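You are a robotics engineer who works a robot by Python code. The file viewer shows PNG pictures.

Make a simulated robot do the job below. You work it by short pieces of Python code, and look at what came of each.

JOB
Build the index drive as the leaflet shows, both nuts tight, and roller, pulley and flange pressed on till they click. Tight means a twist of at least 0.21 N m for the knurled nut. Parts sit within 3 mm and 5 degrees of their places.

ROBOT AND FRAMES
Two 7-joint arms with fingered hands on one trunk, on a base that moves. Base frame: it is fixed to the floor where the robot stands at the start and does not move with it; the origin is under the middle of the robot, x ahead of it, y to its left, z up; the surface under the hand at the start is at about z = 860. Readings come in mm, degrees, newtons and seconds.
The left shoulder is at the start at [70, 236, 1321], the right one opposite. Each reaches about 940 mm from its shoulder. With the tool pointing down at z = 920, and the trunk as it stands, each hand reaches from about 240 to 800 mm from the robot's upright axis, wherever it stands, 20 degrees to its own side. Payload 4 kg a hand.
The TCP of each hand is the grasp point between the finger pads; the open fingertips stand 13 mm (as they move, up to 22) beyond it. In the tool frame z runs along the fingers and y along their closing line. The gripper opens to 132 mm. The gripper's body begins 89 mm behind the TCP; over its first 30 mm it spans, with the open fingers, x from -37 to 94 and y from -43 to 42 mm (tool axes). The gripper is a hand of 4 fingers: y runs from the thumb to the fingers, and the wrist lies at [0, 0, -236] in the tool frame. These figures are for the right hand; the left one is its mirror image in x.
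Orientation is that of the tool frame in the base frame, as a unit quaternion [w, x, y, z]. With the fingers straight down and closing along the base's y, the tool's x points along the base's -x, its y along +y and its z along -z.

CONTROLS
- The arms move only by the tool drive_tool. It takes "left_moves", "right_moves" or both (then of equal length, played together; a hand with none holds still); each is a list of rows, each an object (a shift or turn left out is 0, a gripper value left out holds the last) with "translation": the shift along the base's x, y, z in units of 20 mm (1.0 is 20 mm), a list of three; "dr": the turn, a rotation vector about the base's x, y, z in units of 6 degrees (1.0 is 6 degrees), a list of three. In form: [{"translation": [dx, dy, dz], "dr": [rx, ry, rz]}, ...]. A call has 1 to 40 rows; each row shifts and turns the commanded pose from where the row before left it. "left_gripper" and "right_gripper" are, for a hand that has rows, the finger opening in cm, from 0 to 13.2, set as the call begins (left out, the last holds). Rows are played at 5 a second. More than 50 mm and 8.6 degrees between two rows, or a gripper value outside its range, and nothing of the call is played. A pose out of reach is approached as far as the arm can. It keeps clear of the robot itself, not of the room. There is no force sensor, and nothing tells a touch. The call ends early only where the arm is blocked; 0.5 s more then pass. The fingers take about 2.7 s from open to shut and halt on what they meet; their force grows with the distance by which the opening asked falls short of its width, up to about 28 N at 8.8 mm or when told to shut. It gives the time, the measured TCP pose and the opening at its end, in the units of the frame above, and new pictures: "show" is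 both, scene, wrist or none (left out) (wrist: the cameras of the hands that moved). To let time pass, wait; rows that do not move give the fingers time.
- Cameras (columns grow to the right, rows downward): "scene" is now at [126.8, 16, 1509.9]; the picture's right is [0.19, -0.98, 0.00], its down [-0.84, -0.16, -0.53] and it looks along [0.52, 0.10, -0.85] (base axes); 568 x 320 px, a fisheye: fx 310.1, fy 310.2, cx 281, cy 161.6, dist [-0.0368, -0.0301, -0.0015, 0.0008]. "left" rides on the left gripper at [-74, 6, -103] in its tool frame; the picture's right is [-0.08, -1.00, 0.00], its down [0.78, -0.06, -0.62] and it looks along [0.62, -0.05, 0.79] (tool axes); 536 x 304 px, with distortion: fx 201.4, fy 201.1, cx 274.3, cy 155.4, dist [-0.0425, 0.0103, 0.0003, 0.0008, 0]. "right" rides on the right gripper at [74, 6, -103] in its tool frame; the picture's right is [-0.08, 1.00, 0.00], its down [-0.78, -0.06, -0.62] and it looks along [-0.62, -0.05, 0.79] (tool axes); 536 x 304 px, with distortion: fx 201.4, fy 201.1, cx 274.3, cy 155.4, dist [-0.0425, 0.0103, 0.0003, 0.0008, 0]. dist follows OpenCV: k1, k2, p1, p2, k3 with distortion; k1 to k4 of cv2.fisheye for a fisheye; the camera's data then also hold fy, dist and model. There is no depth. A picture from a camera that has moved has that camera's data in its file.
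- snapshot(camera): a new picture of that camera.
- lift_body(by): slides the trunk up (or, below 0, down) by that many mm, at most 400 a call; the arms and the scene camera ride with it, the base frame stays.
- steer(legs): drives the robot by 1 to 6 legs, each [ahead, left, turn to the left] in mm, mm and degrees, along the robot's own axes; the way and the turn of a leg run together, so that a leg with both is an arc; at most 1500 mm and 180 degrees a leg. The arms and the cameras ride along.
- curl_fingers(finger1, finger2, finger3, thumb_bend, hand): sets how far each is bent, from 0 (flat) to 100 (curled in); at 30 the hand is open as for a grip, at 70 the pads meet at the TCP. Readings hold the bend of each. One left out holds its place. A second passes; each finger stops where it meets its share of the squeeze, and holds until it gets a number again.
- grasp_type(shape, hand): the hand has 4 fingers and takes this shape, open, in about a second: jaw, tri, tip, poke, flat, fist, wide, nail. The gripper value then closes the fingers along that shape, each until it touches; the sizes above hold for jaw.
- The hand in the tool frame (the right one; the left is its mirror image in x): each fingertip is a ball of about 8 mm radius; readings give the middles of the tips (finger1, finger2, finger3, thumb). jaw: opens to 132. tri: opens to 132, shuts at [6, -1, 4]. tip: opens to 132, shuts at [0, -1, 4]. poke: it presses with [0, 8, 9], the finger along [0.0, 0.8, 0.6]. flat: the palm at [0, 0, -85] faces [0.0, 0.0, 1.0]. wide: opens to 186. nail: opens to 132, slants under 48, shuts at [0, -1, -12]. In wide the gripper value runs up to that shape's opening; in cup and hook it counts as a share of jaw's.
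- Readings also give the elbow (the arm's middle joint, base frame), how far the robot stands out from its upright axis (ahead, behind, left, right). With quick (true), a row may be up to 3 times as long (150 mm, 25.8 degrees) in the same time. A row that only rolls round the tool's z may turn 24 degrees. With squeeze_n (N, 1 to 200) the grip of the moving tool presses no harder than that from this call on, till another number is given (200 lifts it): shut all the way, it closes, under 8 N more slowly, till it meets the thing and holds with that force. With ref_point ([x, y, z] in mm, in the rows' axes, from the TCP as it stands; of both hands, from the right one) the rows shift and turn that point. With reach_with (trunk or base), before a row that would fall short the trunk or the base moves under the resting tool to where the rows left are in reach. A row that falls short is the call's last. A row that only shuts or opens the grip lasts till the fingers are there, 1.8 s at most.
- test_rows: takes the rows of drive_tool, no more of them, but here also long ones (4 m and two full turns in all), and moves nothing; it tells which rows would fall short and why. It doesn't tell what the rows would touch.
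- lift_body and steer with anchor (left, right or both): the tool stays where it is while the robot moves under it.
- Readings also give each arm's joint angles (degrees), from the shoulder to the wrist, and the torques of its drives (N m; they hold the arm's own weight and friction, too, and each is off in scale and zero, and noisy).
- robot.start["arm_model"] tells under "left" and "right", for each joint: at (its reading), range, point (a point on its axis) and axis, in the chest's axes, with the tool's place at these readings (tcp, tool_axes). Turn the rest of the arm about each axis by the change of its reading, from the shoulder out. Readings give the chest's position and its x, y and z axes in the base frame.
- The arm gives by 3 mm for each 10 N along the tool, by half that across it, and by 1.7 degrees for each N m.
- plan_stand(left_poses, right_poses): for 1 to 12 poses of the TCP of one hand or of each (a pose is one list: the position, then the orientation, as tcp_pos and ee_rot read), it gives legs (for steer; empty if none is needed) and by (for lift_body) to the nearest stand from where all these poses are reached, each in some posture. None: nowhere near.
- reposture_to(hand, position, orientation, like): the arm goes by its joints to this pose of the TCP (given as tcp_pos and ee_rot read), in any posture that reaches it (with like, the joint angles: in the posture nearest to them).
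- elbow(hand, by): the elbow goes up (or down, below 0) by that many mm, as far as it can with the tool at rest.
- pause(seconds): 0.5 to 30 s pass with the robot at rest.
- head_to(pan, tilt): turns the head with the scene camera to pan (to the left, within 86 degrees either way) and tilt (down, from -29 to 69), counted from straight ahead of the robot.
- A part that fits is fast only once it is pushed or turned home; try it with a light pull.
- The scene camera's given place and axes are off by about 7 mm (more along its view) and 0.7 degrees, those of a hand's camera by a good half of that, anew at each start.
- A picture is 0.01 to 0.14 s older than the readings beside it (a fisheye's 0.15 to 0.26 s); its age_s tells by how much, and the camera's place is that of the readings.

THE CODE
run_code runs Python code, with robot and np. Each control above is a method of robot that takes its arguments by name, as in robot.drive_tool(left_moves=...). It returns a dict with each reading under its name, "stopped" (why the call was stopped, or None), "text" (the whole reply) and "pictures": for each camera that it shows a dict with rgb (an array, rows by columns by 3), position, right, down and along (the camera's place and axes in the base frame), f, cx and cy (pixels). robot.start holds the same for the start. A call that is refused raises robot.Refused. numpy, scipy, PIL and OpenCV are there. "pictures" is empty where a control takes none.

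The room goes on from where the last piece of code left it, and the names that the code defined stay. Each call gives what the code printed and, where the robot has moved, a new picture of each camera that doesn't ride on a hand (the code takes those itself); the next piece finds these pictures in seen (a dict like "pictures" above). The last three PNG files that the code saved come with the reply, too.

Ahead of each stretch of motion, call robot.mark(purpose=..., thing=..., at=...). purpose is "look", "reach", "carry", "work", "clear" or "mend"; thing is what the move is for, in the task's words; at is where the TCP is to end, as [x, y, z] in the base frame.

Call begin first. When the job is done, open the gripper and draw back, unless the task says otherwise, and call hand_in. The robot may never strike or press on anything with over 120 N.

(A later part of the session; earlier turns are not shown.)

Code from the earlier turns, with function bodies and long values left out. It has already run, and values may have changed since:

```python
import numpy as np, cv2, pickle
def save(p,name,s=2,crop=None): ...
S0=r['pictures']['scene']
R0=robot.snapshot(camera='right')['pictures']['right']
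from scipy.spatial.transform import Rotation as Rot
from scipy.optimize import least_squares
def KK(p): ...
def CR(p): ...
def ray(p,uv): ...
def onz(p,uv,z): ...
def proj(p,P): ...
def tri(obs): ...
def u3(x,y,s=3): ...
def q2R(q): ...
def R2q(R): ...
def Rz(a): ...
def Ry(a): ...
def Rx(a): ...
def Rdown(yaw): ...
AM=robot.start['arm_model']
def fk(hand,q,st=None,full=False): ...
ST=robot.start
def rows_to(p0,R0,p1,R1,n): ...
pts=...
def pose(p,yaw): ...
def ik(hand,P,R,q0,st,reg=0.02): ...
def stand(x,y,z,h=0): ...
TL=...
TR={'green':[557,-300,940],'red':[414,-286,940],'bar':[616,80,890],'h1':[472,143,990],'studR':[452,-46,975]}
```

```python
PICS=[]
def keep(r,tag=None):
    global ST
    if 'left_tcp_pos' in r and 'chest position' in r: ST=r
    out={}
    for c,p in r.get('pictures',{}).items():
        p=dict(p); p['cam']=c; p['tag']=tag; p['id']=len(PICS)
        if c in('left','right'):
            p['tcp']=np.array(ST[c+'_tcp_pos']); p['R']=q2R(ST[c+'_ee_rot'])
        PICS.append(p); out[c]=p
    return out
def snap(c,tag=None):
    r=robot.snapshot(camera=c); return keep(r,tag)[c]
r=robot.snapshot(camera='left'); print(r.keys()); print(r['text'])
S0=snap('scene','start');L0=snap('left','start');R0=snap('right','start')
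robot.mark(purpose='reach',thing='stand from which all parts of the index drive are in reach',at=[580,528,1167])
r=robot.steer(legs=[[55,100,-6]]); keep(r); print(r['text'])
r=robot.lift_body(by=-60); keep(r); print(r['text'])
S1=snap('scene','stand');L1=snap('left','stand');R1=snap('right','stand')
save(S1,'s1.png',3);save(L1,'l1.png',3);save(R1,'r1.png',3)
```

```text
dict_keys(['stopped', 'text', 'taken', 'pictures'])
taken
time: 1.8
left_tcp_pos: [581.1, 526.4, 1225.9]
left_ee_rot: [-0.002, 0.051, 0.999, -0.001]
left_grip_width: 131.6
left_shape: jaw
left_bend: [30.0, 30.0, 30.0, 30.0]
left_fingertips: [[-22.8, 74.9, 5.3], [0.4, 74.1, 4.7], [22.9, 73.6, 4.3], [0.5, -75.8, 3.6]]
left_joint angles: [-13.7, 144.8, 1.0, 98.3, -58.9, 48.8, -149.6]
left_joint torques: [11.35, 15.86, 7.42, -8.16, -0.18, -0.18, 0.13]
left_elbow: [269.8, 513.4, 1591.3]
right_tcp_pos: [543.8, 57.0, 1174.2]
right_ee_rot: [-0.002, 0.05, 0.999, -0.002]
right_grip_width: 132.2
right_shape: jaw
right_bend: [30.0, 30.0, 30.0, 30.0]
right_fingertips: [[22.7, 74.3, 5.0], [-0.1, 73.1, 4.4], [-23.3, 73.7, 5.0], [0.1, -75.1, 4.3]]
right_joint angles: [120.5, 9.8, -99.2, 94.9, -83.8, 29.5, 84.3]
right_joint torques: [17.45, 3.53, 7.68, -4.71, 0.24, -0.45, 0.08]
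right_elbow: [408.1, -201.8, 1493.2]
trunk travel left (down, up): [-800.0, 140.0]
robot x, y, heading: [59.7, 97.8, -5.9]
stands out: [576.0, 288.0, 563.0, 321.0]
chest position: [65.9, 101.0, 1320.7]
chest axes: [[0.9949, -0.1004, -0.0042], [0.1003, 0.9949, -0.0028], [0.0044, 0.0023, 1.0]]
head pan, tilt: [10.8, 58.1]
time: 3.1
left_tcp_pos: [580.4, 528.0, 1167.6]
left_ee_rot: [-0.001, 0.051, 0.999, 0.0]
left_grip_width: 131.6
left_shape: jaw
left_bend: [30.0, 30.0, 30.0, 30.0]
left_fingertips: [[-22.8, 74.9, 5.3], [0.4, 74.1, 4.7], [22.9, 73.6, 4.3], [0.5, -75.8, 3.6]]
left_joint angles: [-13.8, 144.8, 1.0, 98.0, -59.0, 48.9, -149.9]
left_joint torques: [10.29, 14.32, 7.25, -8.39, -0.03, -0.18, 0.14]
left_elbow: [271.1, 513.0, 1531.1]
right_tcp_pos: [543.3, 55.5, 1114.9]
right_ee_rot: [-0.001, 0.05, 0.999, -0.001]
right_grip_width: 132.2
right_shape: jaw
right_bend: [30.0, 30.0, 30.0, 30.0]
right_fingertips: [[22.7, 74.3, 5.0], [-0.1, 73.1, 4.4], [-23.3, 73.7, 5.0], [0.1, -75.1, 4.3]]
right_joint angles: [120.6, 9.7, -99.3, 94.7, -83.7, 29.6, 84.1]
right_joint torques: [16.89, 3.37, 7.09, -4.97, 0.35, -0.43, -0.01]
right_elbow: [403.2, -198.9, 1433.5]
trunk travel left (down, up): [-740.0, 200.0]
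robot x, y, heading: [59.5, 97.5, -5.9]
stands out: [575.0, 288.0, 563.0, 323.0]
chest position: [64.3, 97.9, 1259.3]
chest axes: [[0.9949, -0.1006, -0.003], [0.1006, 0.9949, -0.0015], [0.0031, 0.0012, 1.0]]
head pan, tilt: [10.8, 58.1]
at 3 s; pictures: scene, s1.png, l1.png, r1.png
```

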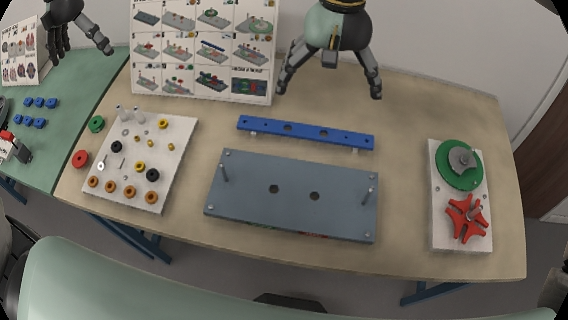

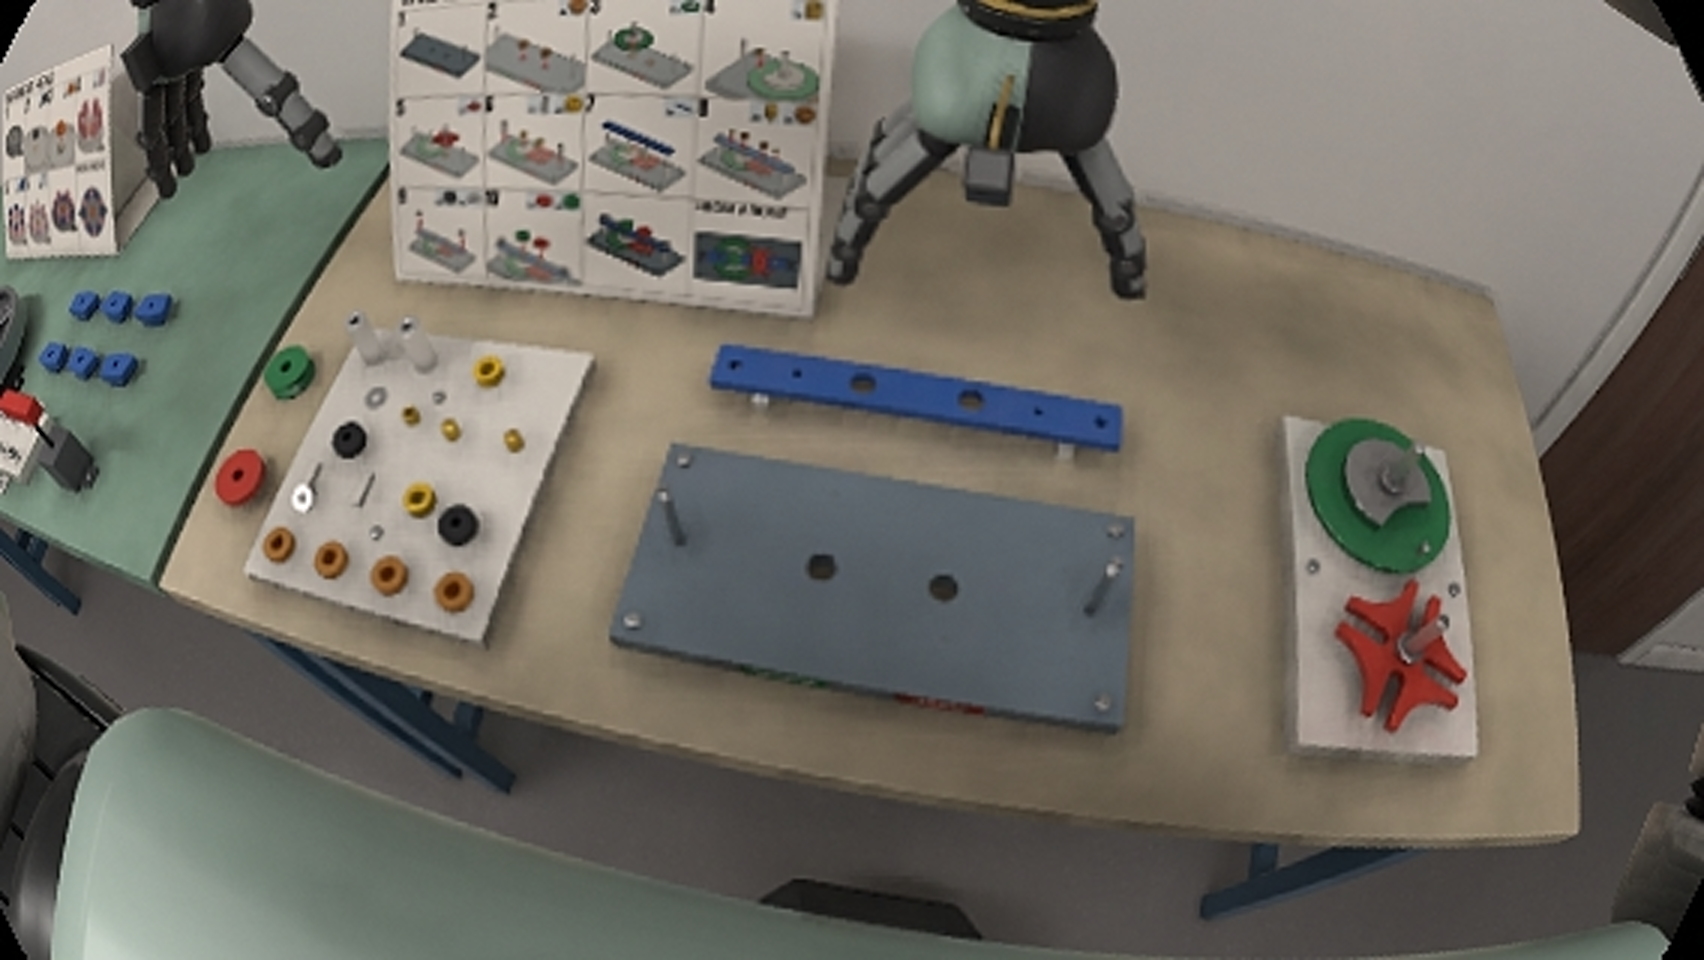

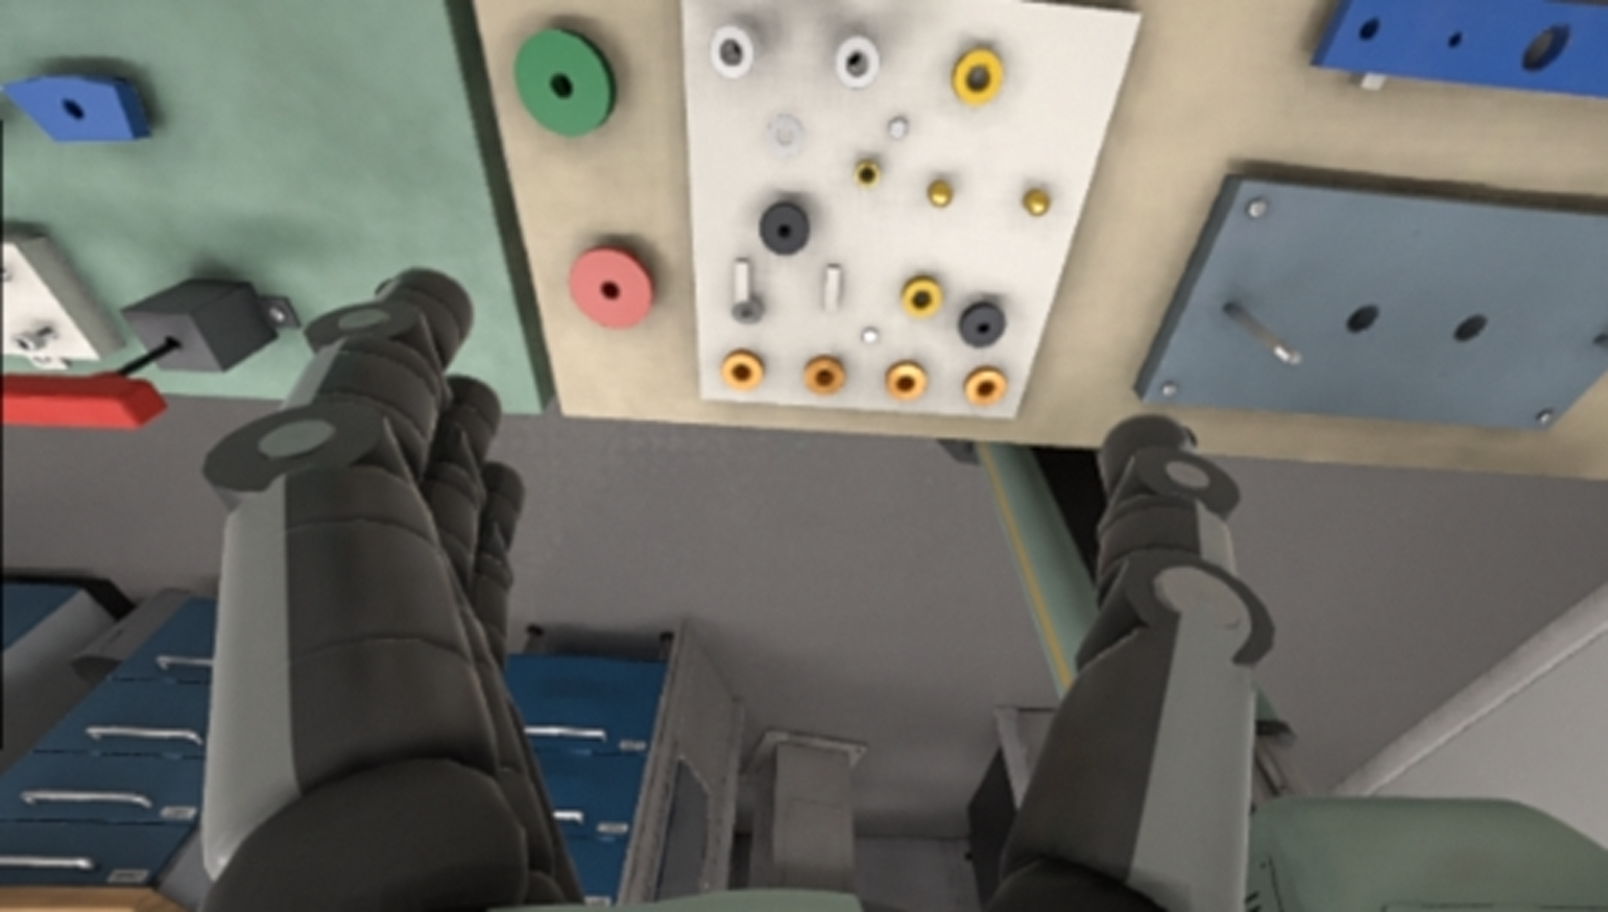

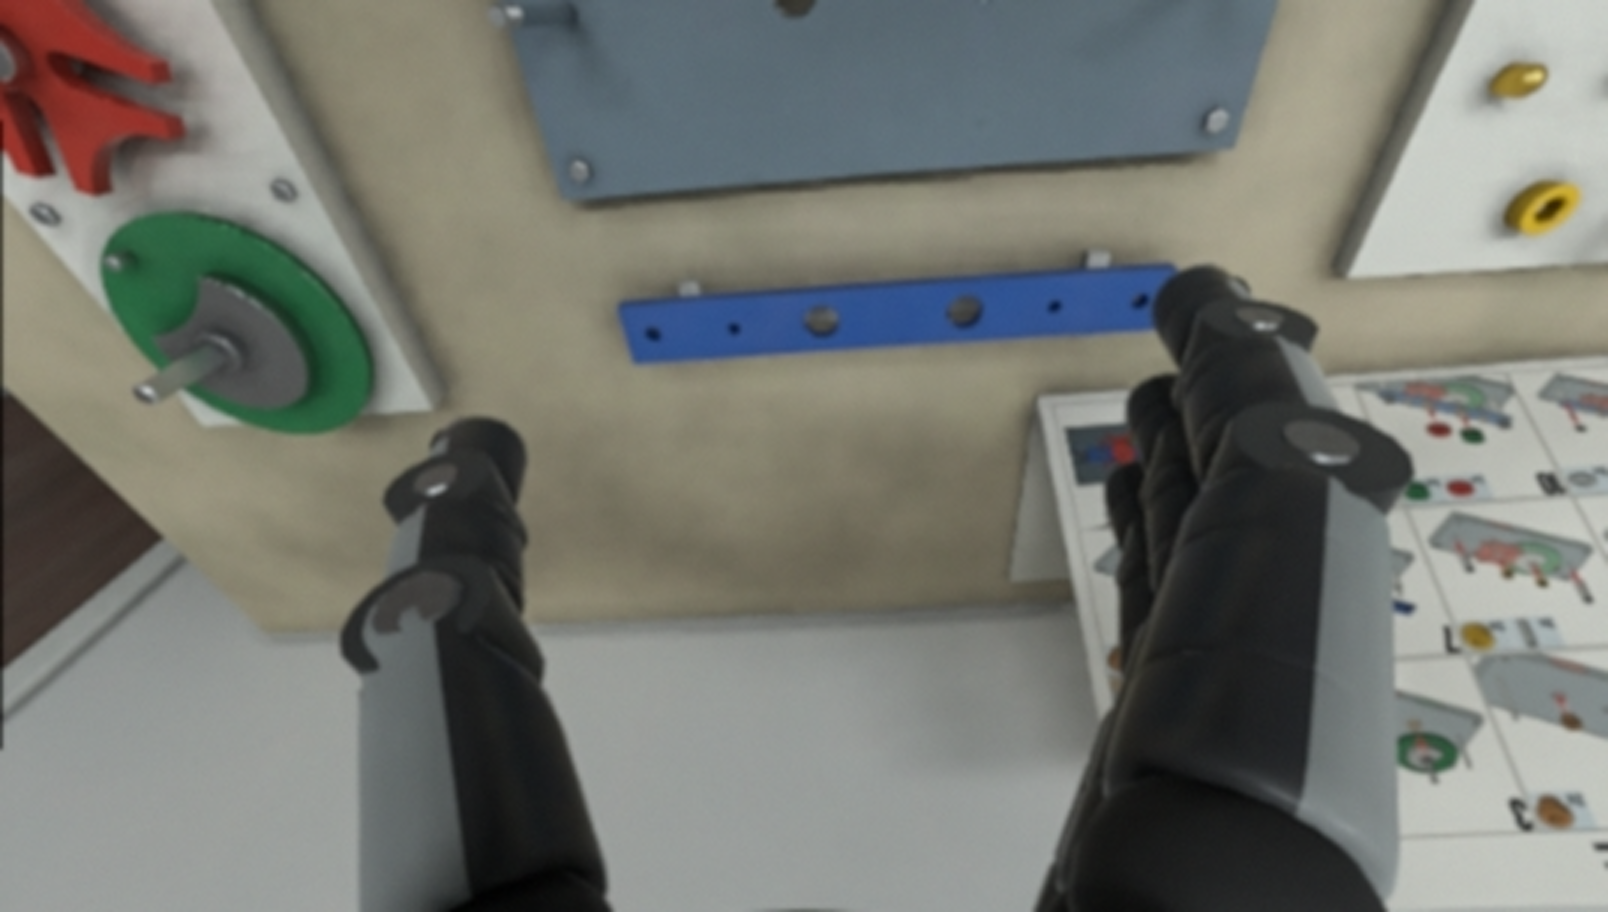

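```python
e_=np.array([0.08,0.997,0]);e_/=np.linalg.norm(e_)
fw=np.array([e_[1],-e_[0],0]); up_=fw*np.sin(np.radians(27))+np.array([0,0,np.cos(np.radians(27))]); n_=np.cross(up_,e_); print(n_)
Rleaf=Rot.from_rotvec(-e_*np.radians(25)).as_matrix()@Rdown(171)
print(Rleaf@np.array([0.62,-0.05,0.79]))
def leafpose(s,d=185,t=0): return np.array([732,386,860.])+up_*s+n_*d+e_*t+Rleaf@np.array([74,-6,103.])
print(leafpose(295),leafpose(160))
Ppre=np.array([640,450,1160.])
qa=np.array(ST['left_joint angles'])
for P,R in[(Ppre,Rleaf),(leafpose(295),Rleaf),(leafpose(160),Rleaf)]:
    qb,e=ik('left',P,R,np.array([120,50,-120,100,-70,30,50.]),ST);print(qb,e)
qb,e=ik('left',Ppre,Rleaf,np.array([120,50,-120,100,-70,30,50.]),ST)
for t in np.linspace(0,1,11):
    p,R,pts=fk('left',qa+(qb-qa)*t,full=True);print(p.round(0),R[:,2].round(2),pts[3].round(0))
```

```text
[-0.89  0.07  0.45]
[ 0.89 -0.07 -0.45]
[ 811.67  379.9  1144.86] [ 750.58  384.8  1024.58]
[ 143.03   68.51 -120.88  110.31  -82.65    7.35   36.23] 0.0028443113671788906
[ 123.18   40.13 -119.15   72.33  -69.25   12.63   29.63] 0.001710271393548847
[ 109.63   54.52 -109.7    93.5   -66.48   -4.92   35.26] 0.001443074845558388
[ 577.  524. 1170.] [ 0. -0. -1.] [ 271.  512. 1528.]
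[ 539.  601. 1184.] [ 0.13 -0.04 -0.99] [ 200.  561. 1511.]
[ 503.  645. 1164.] [ 0.22 -0.11 -0.97] [ 145.  602. 1470.]
[ 486.  655. 1124.] [ 0.28 -0.2  -0.94] [ 113.  634. 1414.]
[ 491.  634. 1081.] [ 0.31 -0.3  -0.9 ] [ 108.  656. 1355.]
[ 514.  591. 1050.] [ 0.31 -0.38 -0.87] [ 128.  668. 1305.]
[ 545.  539. 1039.] [ 0.3  -0.42 -0.86] [ 165.  672. 1273.]
[ 577.  490. 1046.] [ 0.28 -0.42 -0.87] [ 210.  668. 1265.]
[ 604.  455. 1070.] [ 0.29 -0.35 -0.89] [ 252.  657. 1282.]
[ 625.  440. 1108.] [ 0.33 -0.22 -0.92] [ 281.  643. 1320.]
[ 640.  450. 1160.] [ 0.42 -0.03 -0.91] [ 289.  625. 1372.]
at 3 s; pictures: none, as the robot has not moved
```

```python
from scipy.spatial.transform import Slerp
CMD={h:[np.array(ST[h+'_tcp_pos'],float),q2R(ST[h+'_ee_rot'])] for h in('left','right')}
LOG=[]
def meas(h): return np.array(ST[h+'_tcp_pos'],float),q2R(ST[h+'_ee_rot'])
def rv(R): return np.degrees(Rot.from_matrix(R).as_rotvec())
def yawof(R): return np.degrees(np.arctan2(-R[0,1],R[1,1]))
def path(h,wps,v=35,w=7.5,vend=None,n=None,rnd=True):
    # smooth path through waypoints [(p,R or None)], returns list of poses, one per row
    P=[CMD[h][0]];Rs=[CMD[h][1]]
    for wp in wps:
        p,R=wp
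        P.append(np.array(p,float)); Rs.append(Rs[-1] if R is None else R)
    seg=[max(np.linalg.norm(P[i+1]-P[i])/v,np.linalg.norm(rv(Rs[i+1]@Rs[i].T))/w,1e-3) for i in range(len(P)-1)]
    s=np.r_[0,np.cumsum(seg)];L=s[-1]
    N=n or int(np.ceil(L+(1.5 if L>1.5 else 0)))
    N=max(N,1)
    wt=np.ones(N)
    if N>=3: wt[0]=.5;wt[-1]=.35
    if N>=5: wt[-2]=.75
    u=np.cumsum(wt)/wt.sum()*L; u[-1]=L
    sl=Slerp(s,Rot.from_matrix(np.array(Rs))); P=np.array(P)
    return [(np.array([np.interp(x,s,P[:,k]) for k in range(3)]),sl(min(x,L)).as_matrix()) for x in u]
def torows(h,poses):
    p,R=CMD[h];rows=[]
    for p1,R1 in poses:
        rows.append({'translation':[float(x) for x in (p1-p)/20],'dr':[float(x) for x in rv(R1@R.T)/6]});p,R=p1,R1
    return rows
def status(h):
    p,R=meas(h)
    print(h,'t',ST['time'],'meas',p,'d',p-CMD[h][0],'dR',rv(R@CMD[h][1].T),'yaw %.1f'%yawof(R),'grip',ST[h+'_grip_width'],'q',np.array(ST[h+'_joint angles']).round(0),'tq',ST[h+'_joint torques'])
def play(left=None,right=None,quiet=False,**kw):
    D={'left':left,'right':right};D={h:list(v) for h,v in D.items() if v}
    N=max(len(v) for v in D.values())
    for h in D: D[h]+= [D[h][-1]]*(N-len(D[h]))
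    a={h+'_moves':torows(h,D[h]) for h in D}
    r=robot.drive_tool(**a,**kw); keep(r)
    for h in D: CMD[h]=[D[h][-1][0].copy(),D[h][-1][1].copy()]
    if r['stopped']: print('STOPPED',r['stopped']); print(r['text'])
    for h in D:
        LOG.append((h,CMD[h][0].copy(),CMD[h][1].copy(),dict((k,v) for k,v in r.items() if k!='pictures')))
        if not quiet: status(h)
    return r
def test(left=None,right=None):
    D={'left':left,'right':right};D={h:list(v) for h,v in D.items() if v}
    N=max(len(v) for v in D.values())
    for h in D: D[h]+= [D[h][-1]]*(N-len(D[h]))
    t=robot.test_rows(**{h+'_moves':torows(h,D[h]) for h in D})['text']; print(t.split('\n')[0]); return t.startswith('every')
def hold(h,n=1): return [(CMD[h][0].copy(),CMD[h][1].copy())]*n
Ppre=np.array([700,420,1160.])
qb,e=ik('left',Ppre,Rleaf,np.array([120,50,-120,100,-70,30,50.]),ST);print(qb,e)
robot.mark(purpose='look',thing='leaflet',at=leafpose(295).tolist())
r=robot.reposture_to(hand='left',position=Ppre.tolist(),orientation=R2q(Rleaf),like=qb.tolist());keep(r)
CMD['left']=[Ppre.copy(),Rleaf.copy()];print(r['stopped']);status('left')
La=snap('left','leafpre')
pl=path('left',[(leafpose(295),Rleaf)])
if test(left=pl) and not r['stopped']:
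    play(left=pl)
Lb=snap('left','leaf1')
save(La['rgb'][::-1,::-1],'a.png',3);save(Lb['rgb'][::-1,::-1],'b.png',3)
```

```text
[ 136.82   57.8  -121.56   99.51  -75.82    8.79   36.32] 0.002065021359966928
None
left t 9.9 meas [ 699.4  421.3 1161. ] d [-0.6  1.3  1. ] dR [0.03 0.18 0.08] yaw 171.5 grip 131.7 q [ 137.   58. -121.  101.  -76.    9.   37.] tq [13.56, -11.35, 12.02, -4.46, 0.32, -0.29, 0.18]
every row is in reach
left t 11.3 meas [ 810.7  378.8 1141.9] d [-0.97 -1.1  -2.96] dR [ 0.07  0.29 -0.03] yaw 171.4 grip 131.7 q [ 125.   40. -122.   74.  -68.   14.   32.] tq [18.34, -6.39, 10.99, -5.13, 0.47, -0.34, 0.17]
at 11 s; pictures: scene, a.png, b.png
```

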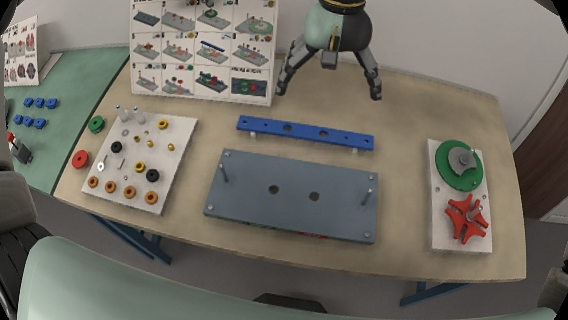

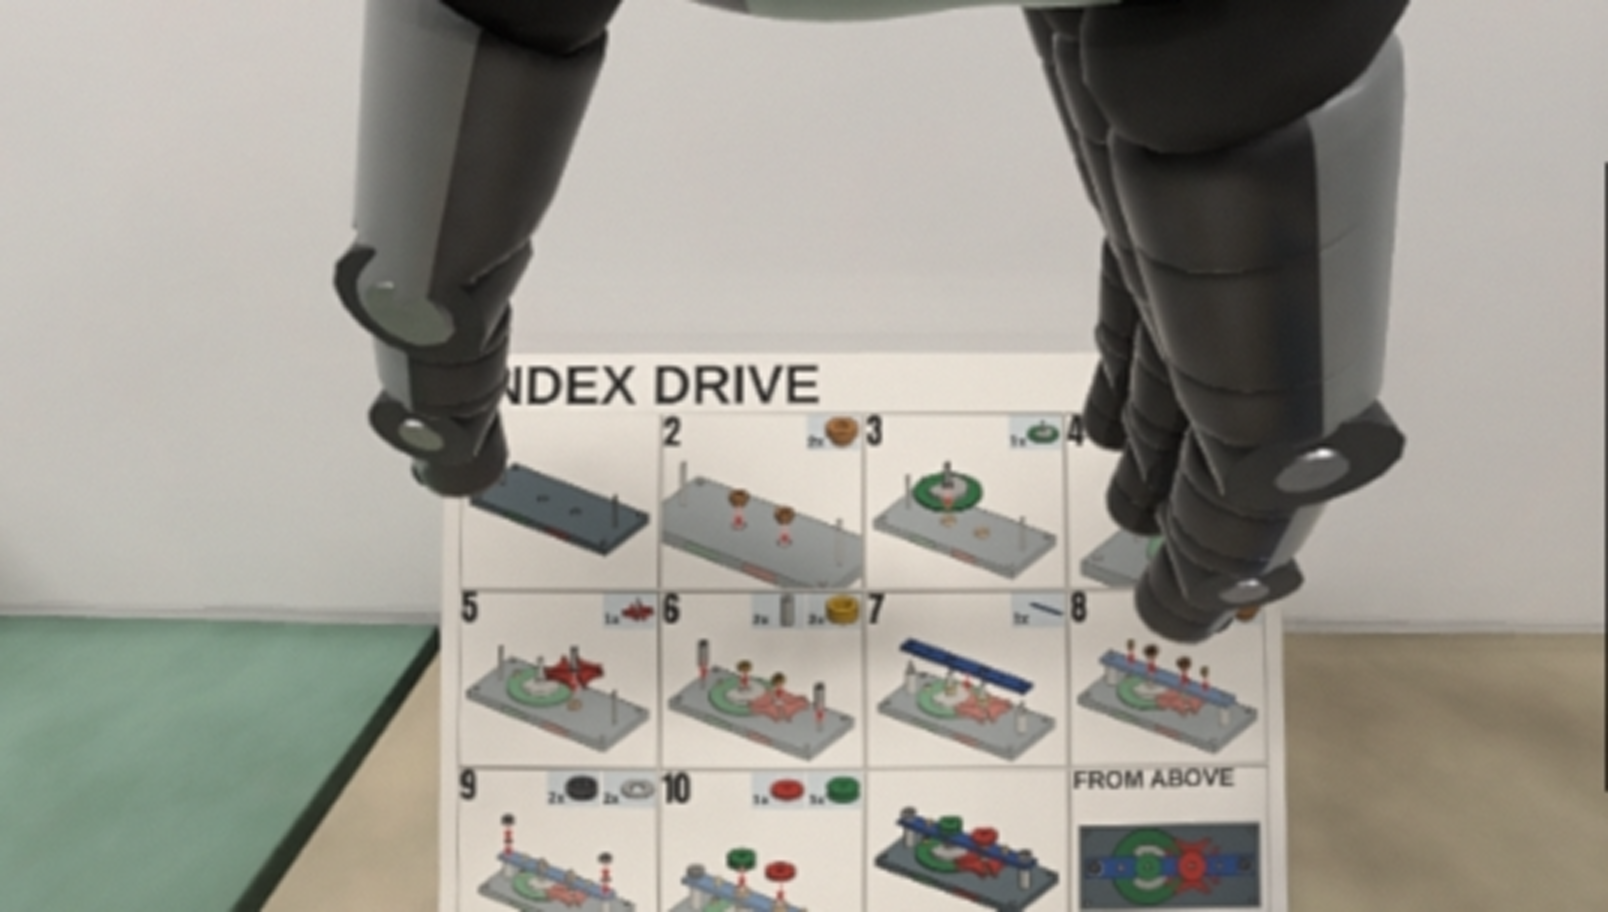

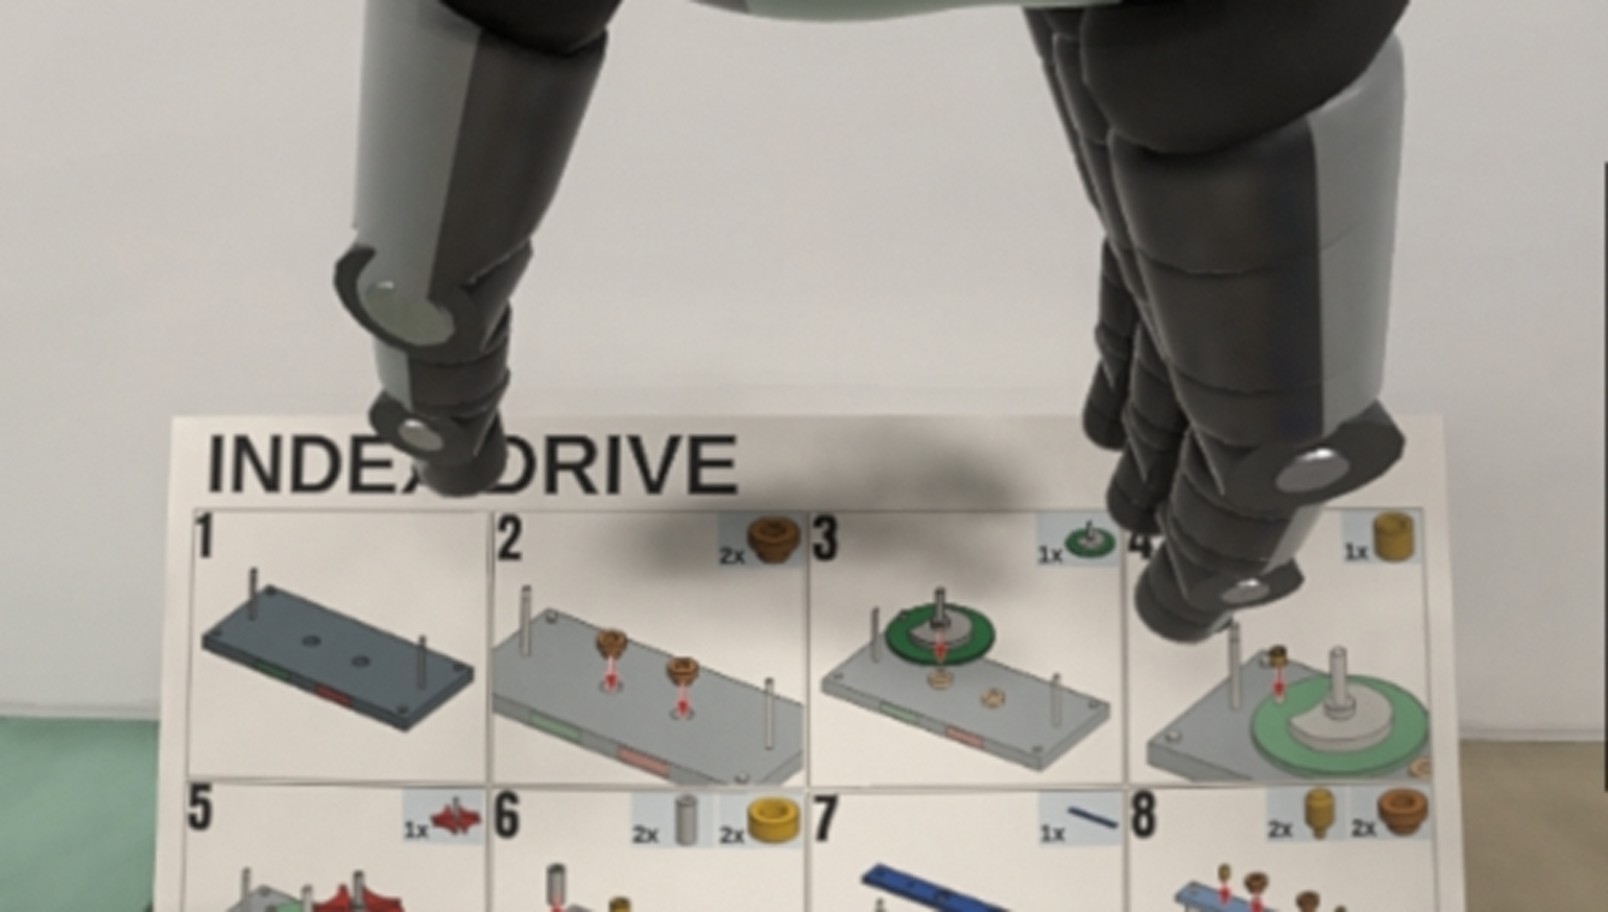

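```python
robot.mark(purpose='look',thing='leaflet',at=leafpose(135,180).tolist())
play(left=path('left',[(leafpose(222,183),Rleaf)]))
Lc=snap('left','leaf2')
play(left=path('left',[(leafpose(138,180),Rleaf)]))
Ld=snap('left','leaf3')
save(Lc['rgb'][::-1,::-1],'a.png',4,(40,150,500,304));save(Ld['rgb'][::-1,::-1],'b.png',4,(40,150,500,304))
save(Ld['rgb'][::-1,::-1],'c.png',8,(260,190,500,304))
```

```text
left t 12.5 meas [ 781.4  382.7 1078.4] d [ 0.98  0.29 -0.51] dR [0.15 0.17 0.11] yaw 171.5 grip 131.7 q [ 122.   47. -123.   87.  -63.    6.   37.] tq [16.78, -7.01, 11.91, -4.39, 0.42, -0.28, 0.15]
left t 13.8 meas [ 744.6  384.8 1002.4] d [-0.47 -0.44 -0.3 ] dR [0.15 0.17 0.11] yaw 171.5 grip 131.7 q [ 115.   54. -121.   97.  -59.   -4.   39.] tq [15.59, -6.91, 12.03, -3.49, 0.42, -0.26, 0.1]
at 14 s; pictures: scene, a.png, b.png, c.png
```

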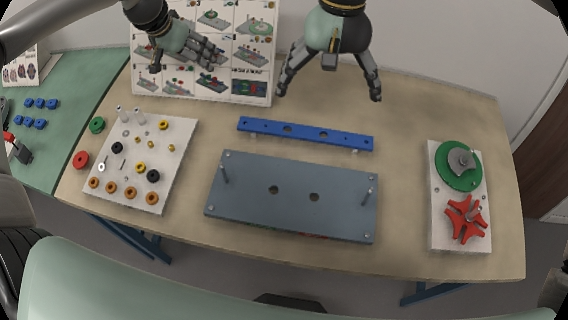

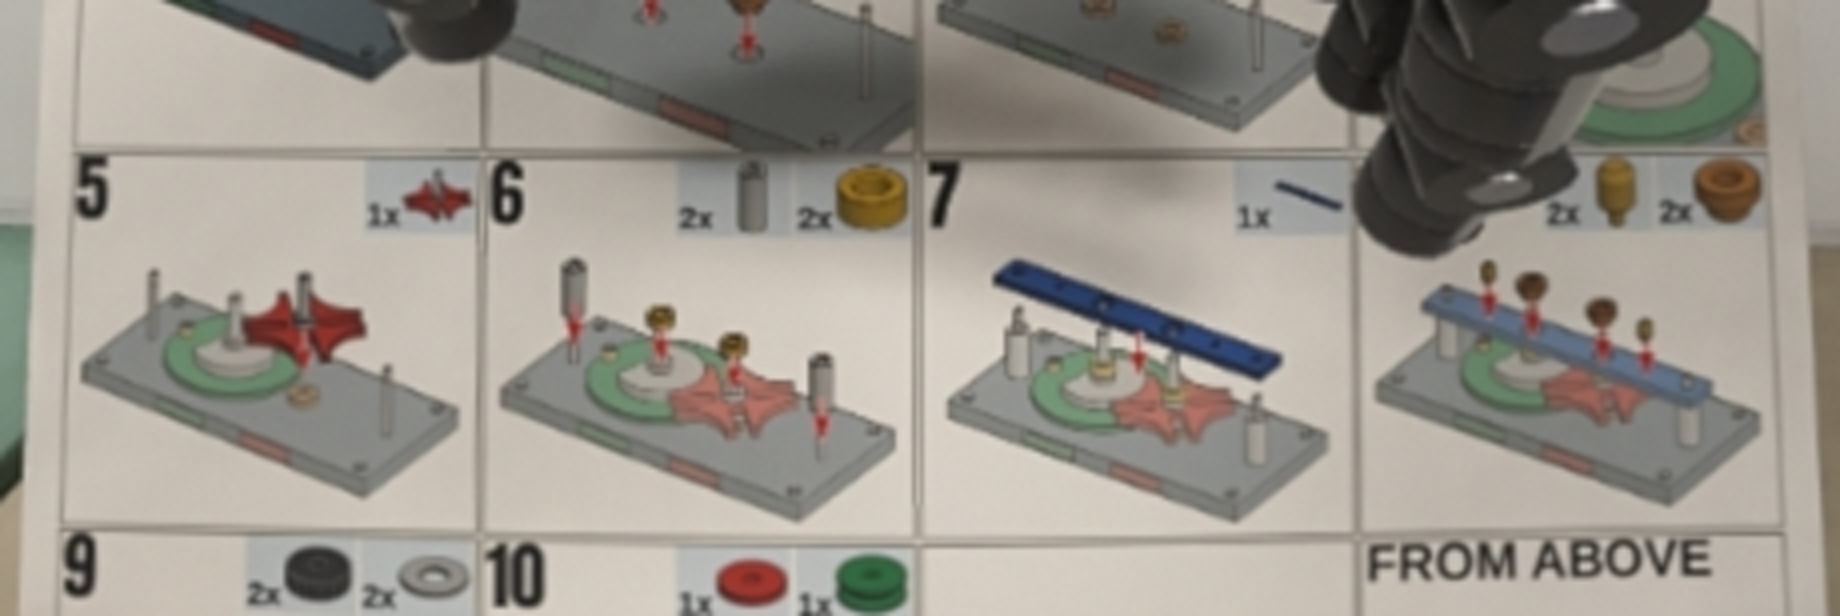

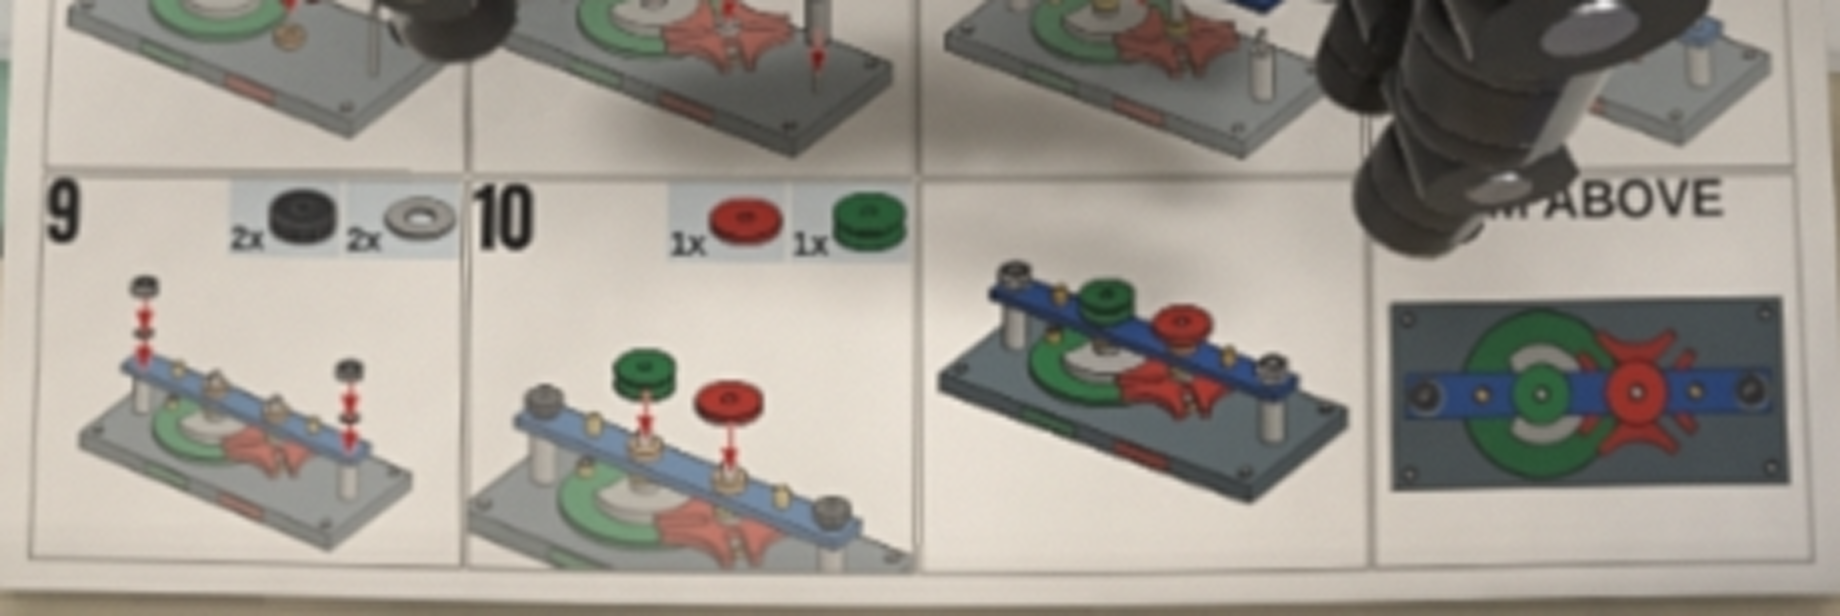

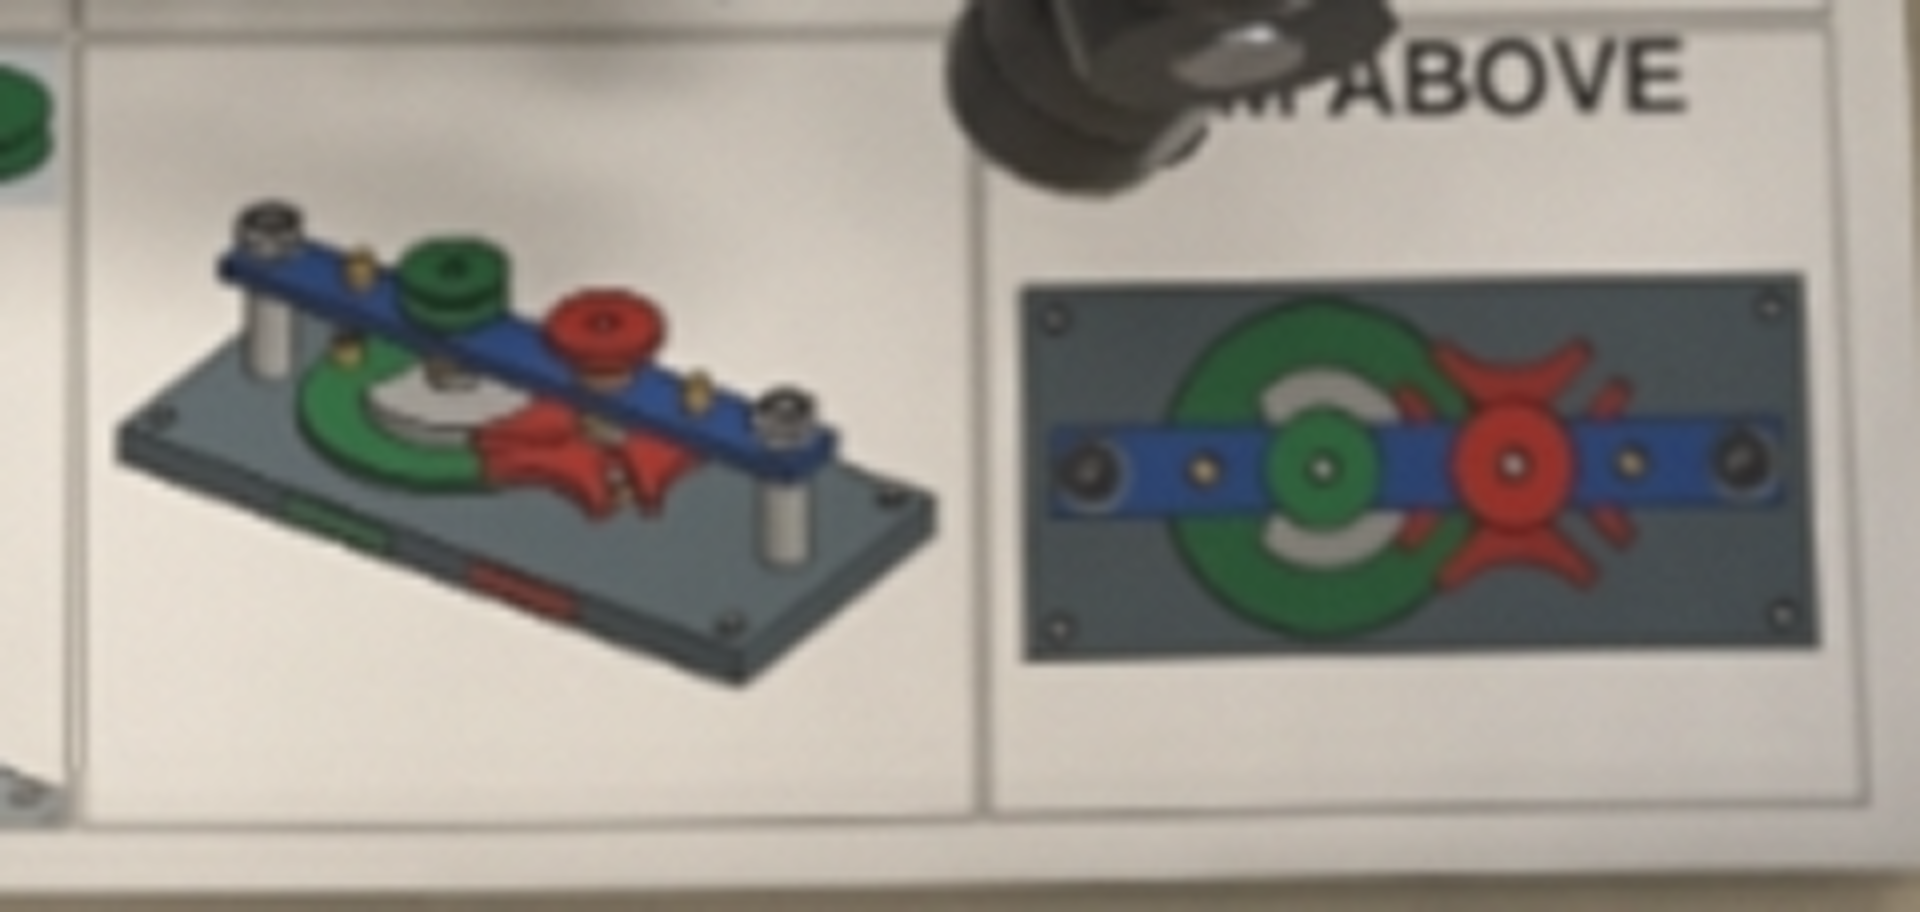

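```python
for p in PICS:
    if p['cam']!='scene':
        Rc=CR(p); t=p['R'].T@(p['position']-p['tcp']); Rt=p['R'].T@Rc
        print(p['id'],p['cam'],p['tag'],t,rv(Rt),p['age_s'])
    else: print(p['id'],'scene',p['tag'],p['position'],rv(CR(p)))
a=snap('left');b=snap('left');print(a['position'],b['position'],np.abs(a['rgb'].astype(float)-b['rgb']).mean(),a['right'],Ld['position'])
PICS.pop();PICS.pop()
save(Lb['rgb'][::-1,::-1],'a.png',8,(260,165,500,290))
save(Lc['rgb'][::-1,::-1],'b.png',8,(50,185,280,285))
save(Lc['rgb'][::-1,::-1],'c.png',8,(265,185,495,285))
```

```text
0 scene start [ 126.8   16.  1509.9] [-118.03   97.68  -27.83]
1 left start [ -75.2     4.41 -103.89] [-28.87  31.39 -90.52] 0.033
2 right start [  74.6     6.24 -104.96] [-29.   -31.2   90.75] 0.053
3 scene None [ 189.4  102.8 1509.7] [-113.59  104.02  -29.63]
4 scene stand [ 187.1  100.7 1449.2] [-113.49  103.99  -29.64]
5 left stand [ -74.97    4.07 -103.75] [-28.8   31.27 -90.73] 0.049
6 right stand [  76.07    7.74 -105.17] [-28.99 -31.32  90.55] 0.036
7 left leafpre [ -73.18    6.92 -101.31] [-29.03  31.18 -90.57] 0.019
8 left leaf1 [ -73.15    4.65 -103.95] [-28.79  31.14 -90.68] 0.032
9 left leaf2 [ -74.73    5.92 -103.09] [-28.99  31.17 -90.65] 0.051
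10 left leaf3 [ -73.84    7.   -102.95] [-28.98  31.23 -90.65] 0.037
[ 634.3  392.  1064.7] [ 634.3  392.  1064.7] 3.1618142838439383 [0.08 1.   0.  ] [ 634.3  392.  1064.7]
at 14 s; pictures: a.png, b.png, c.png
```

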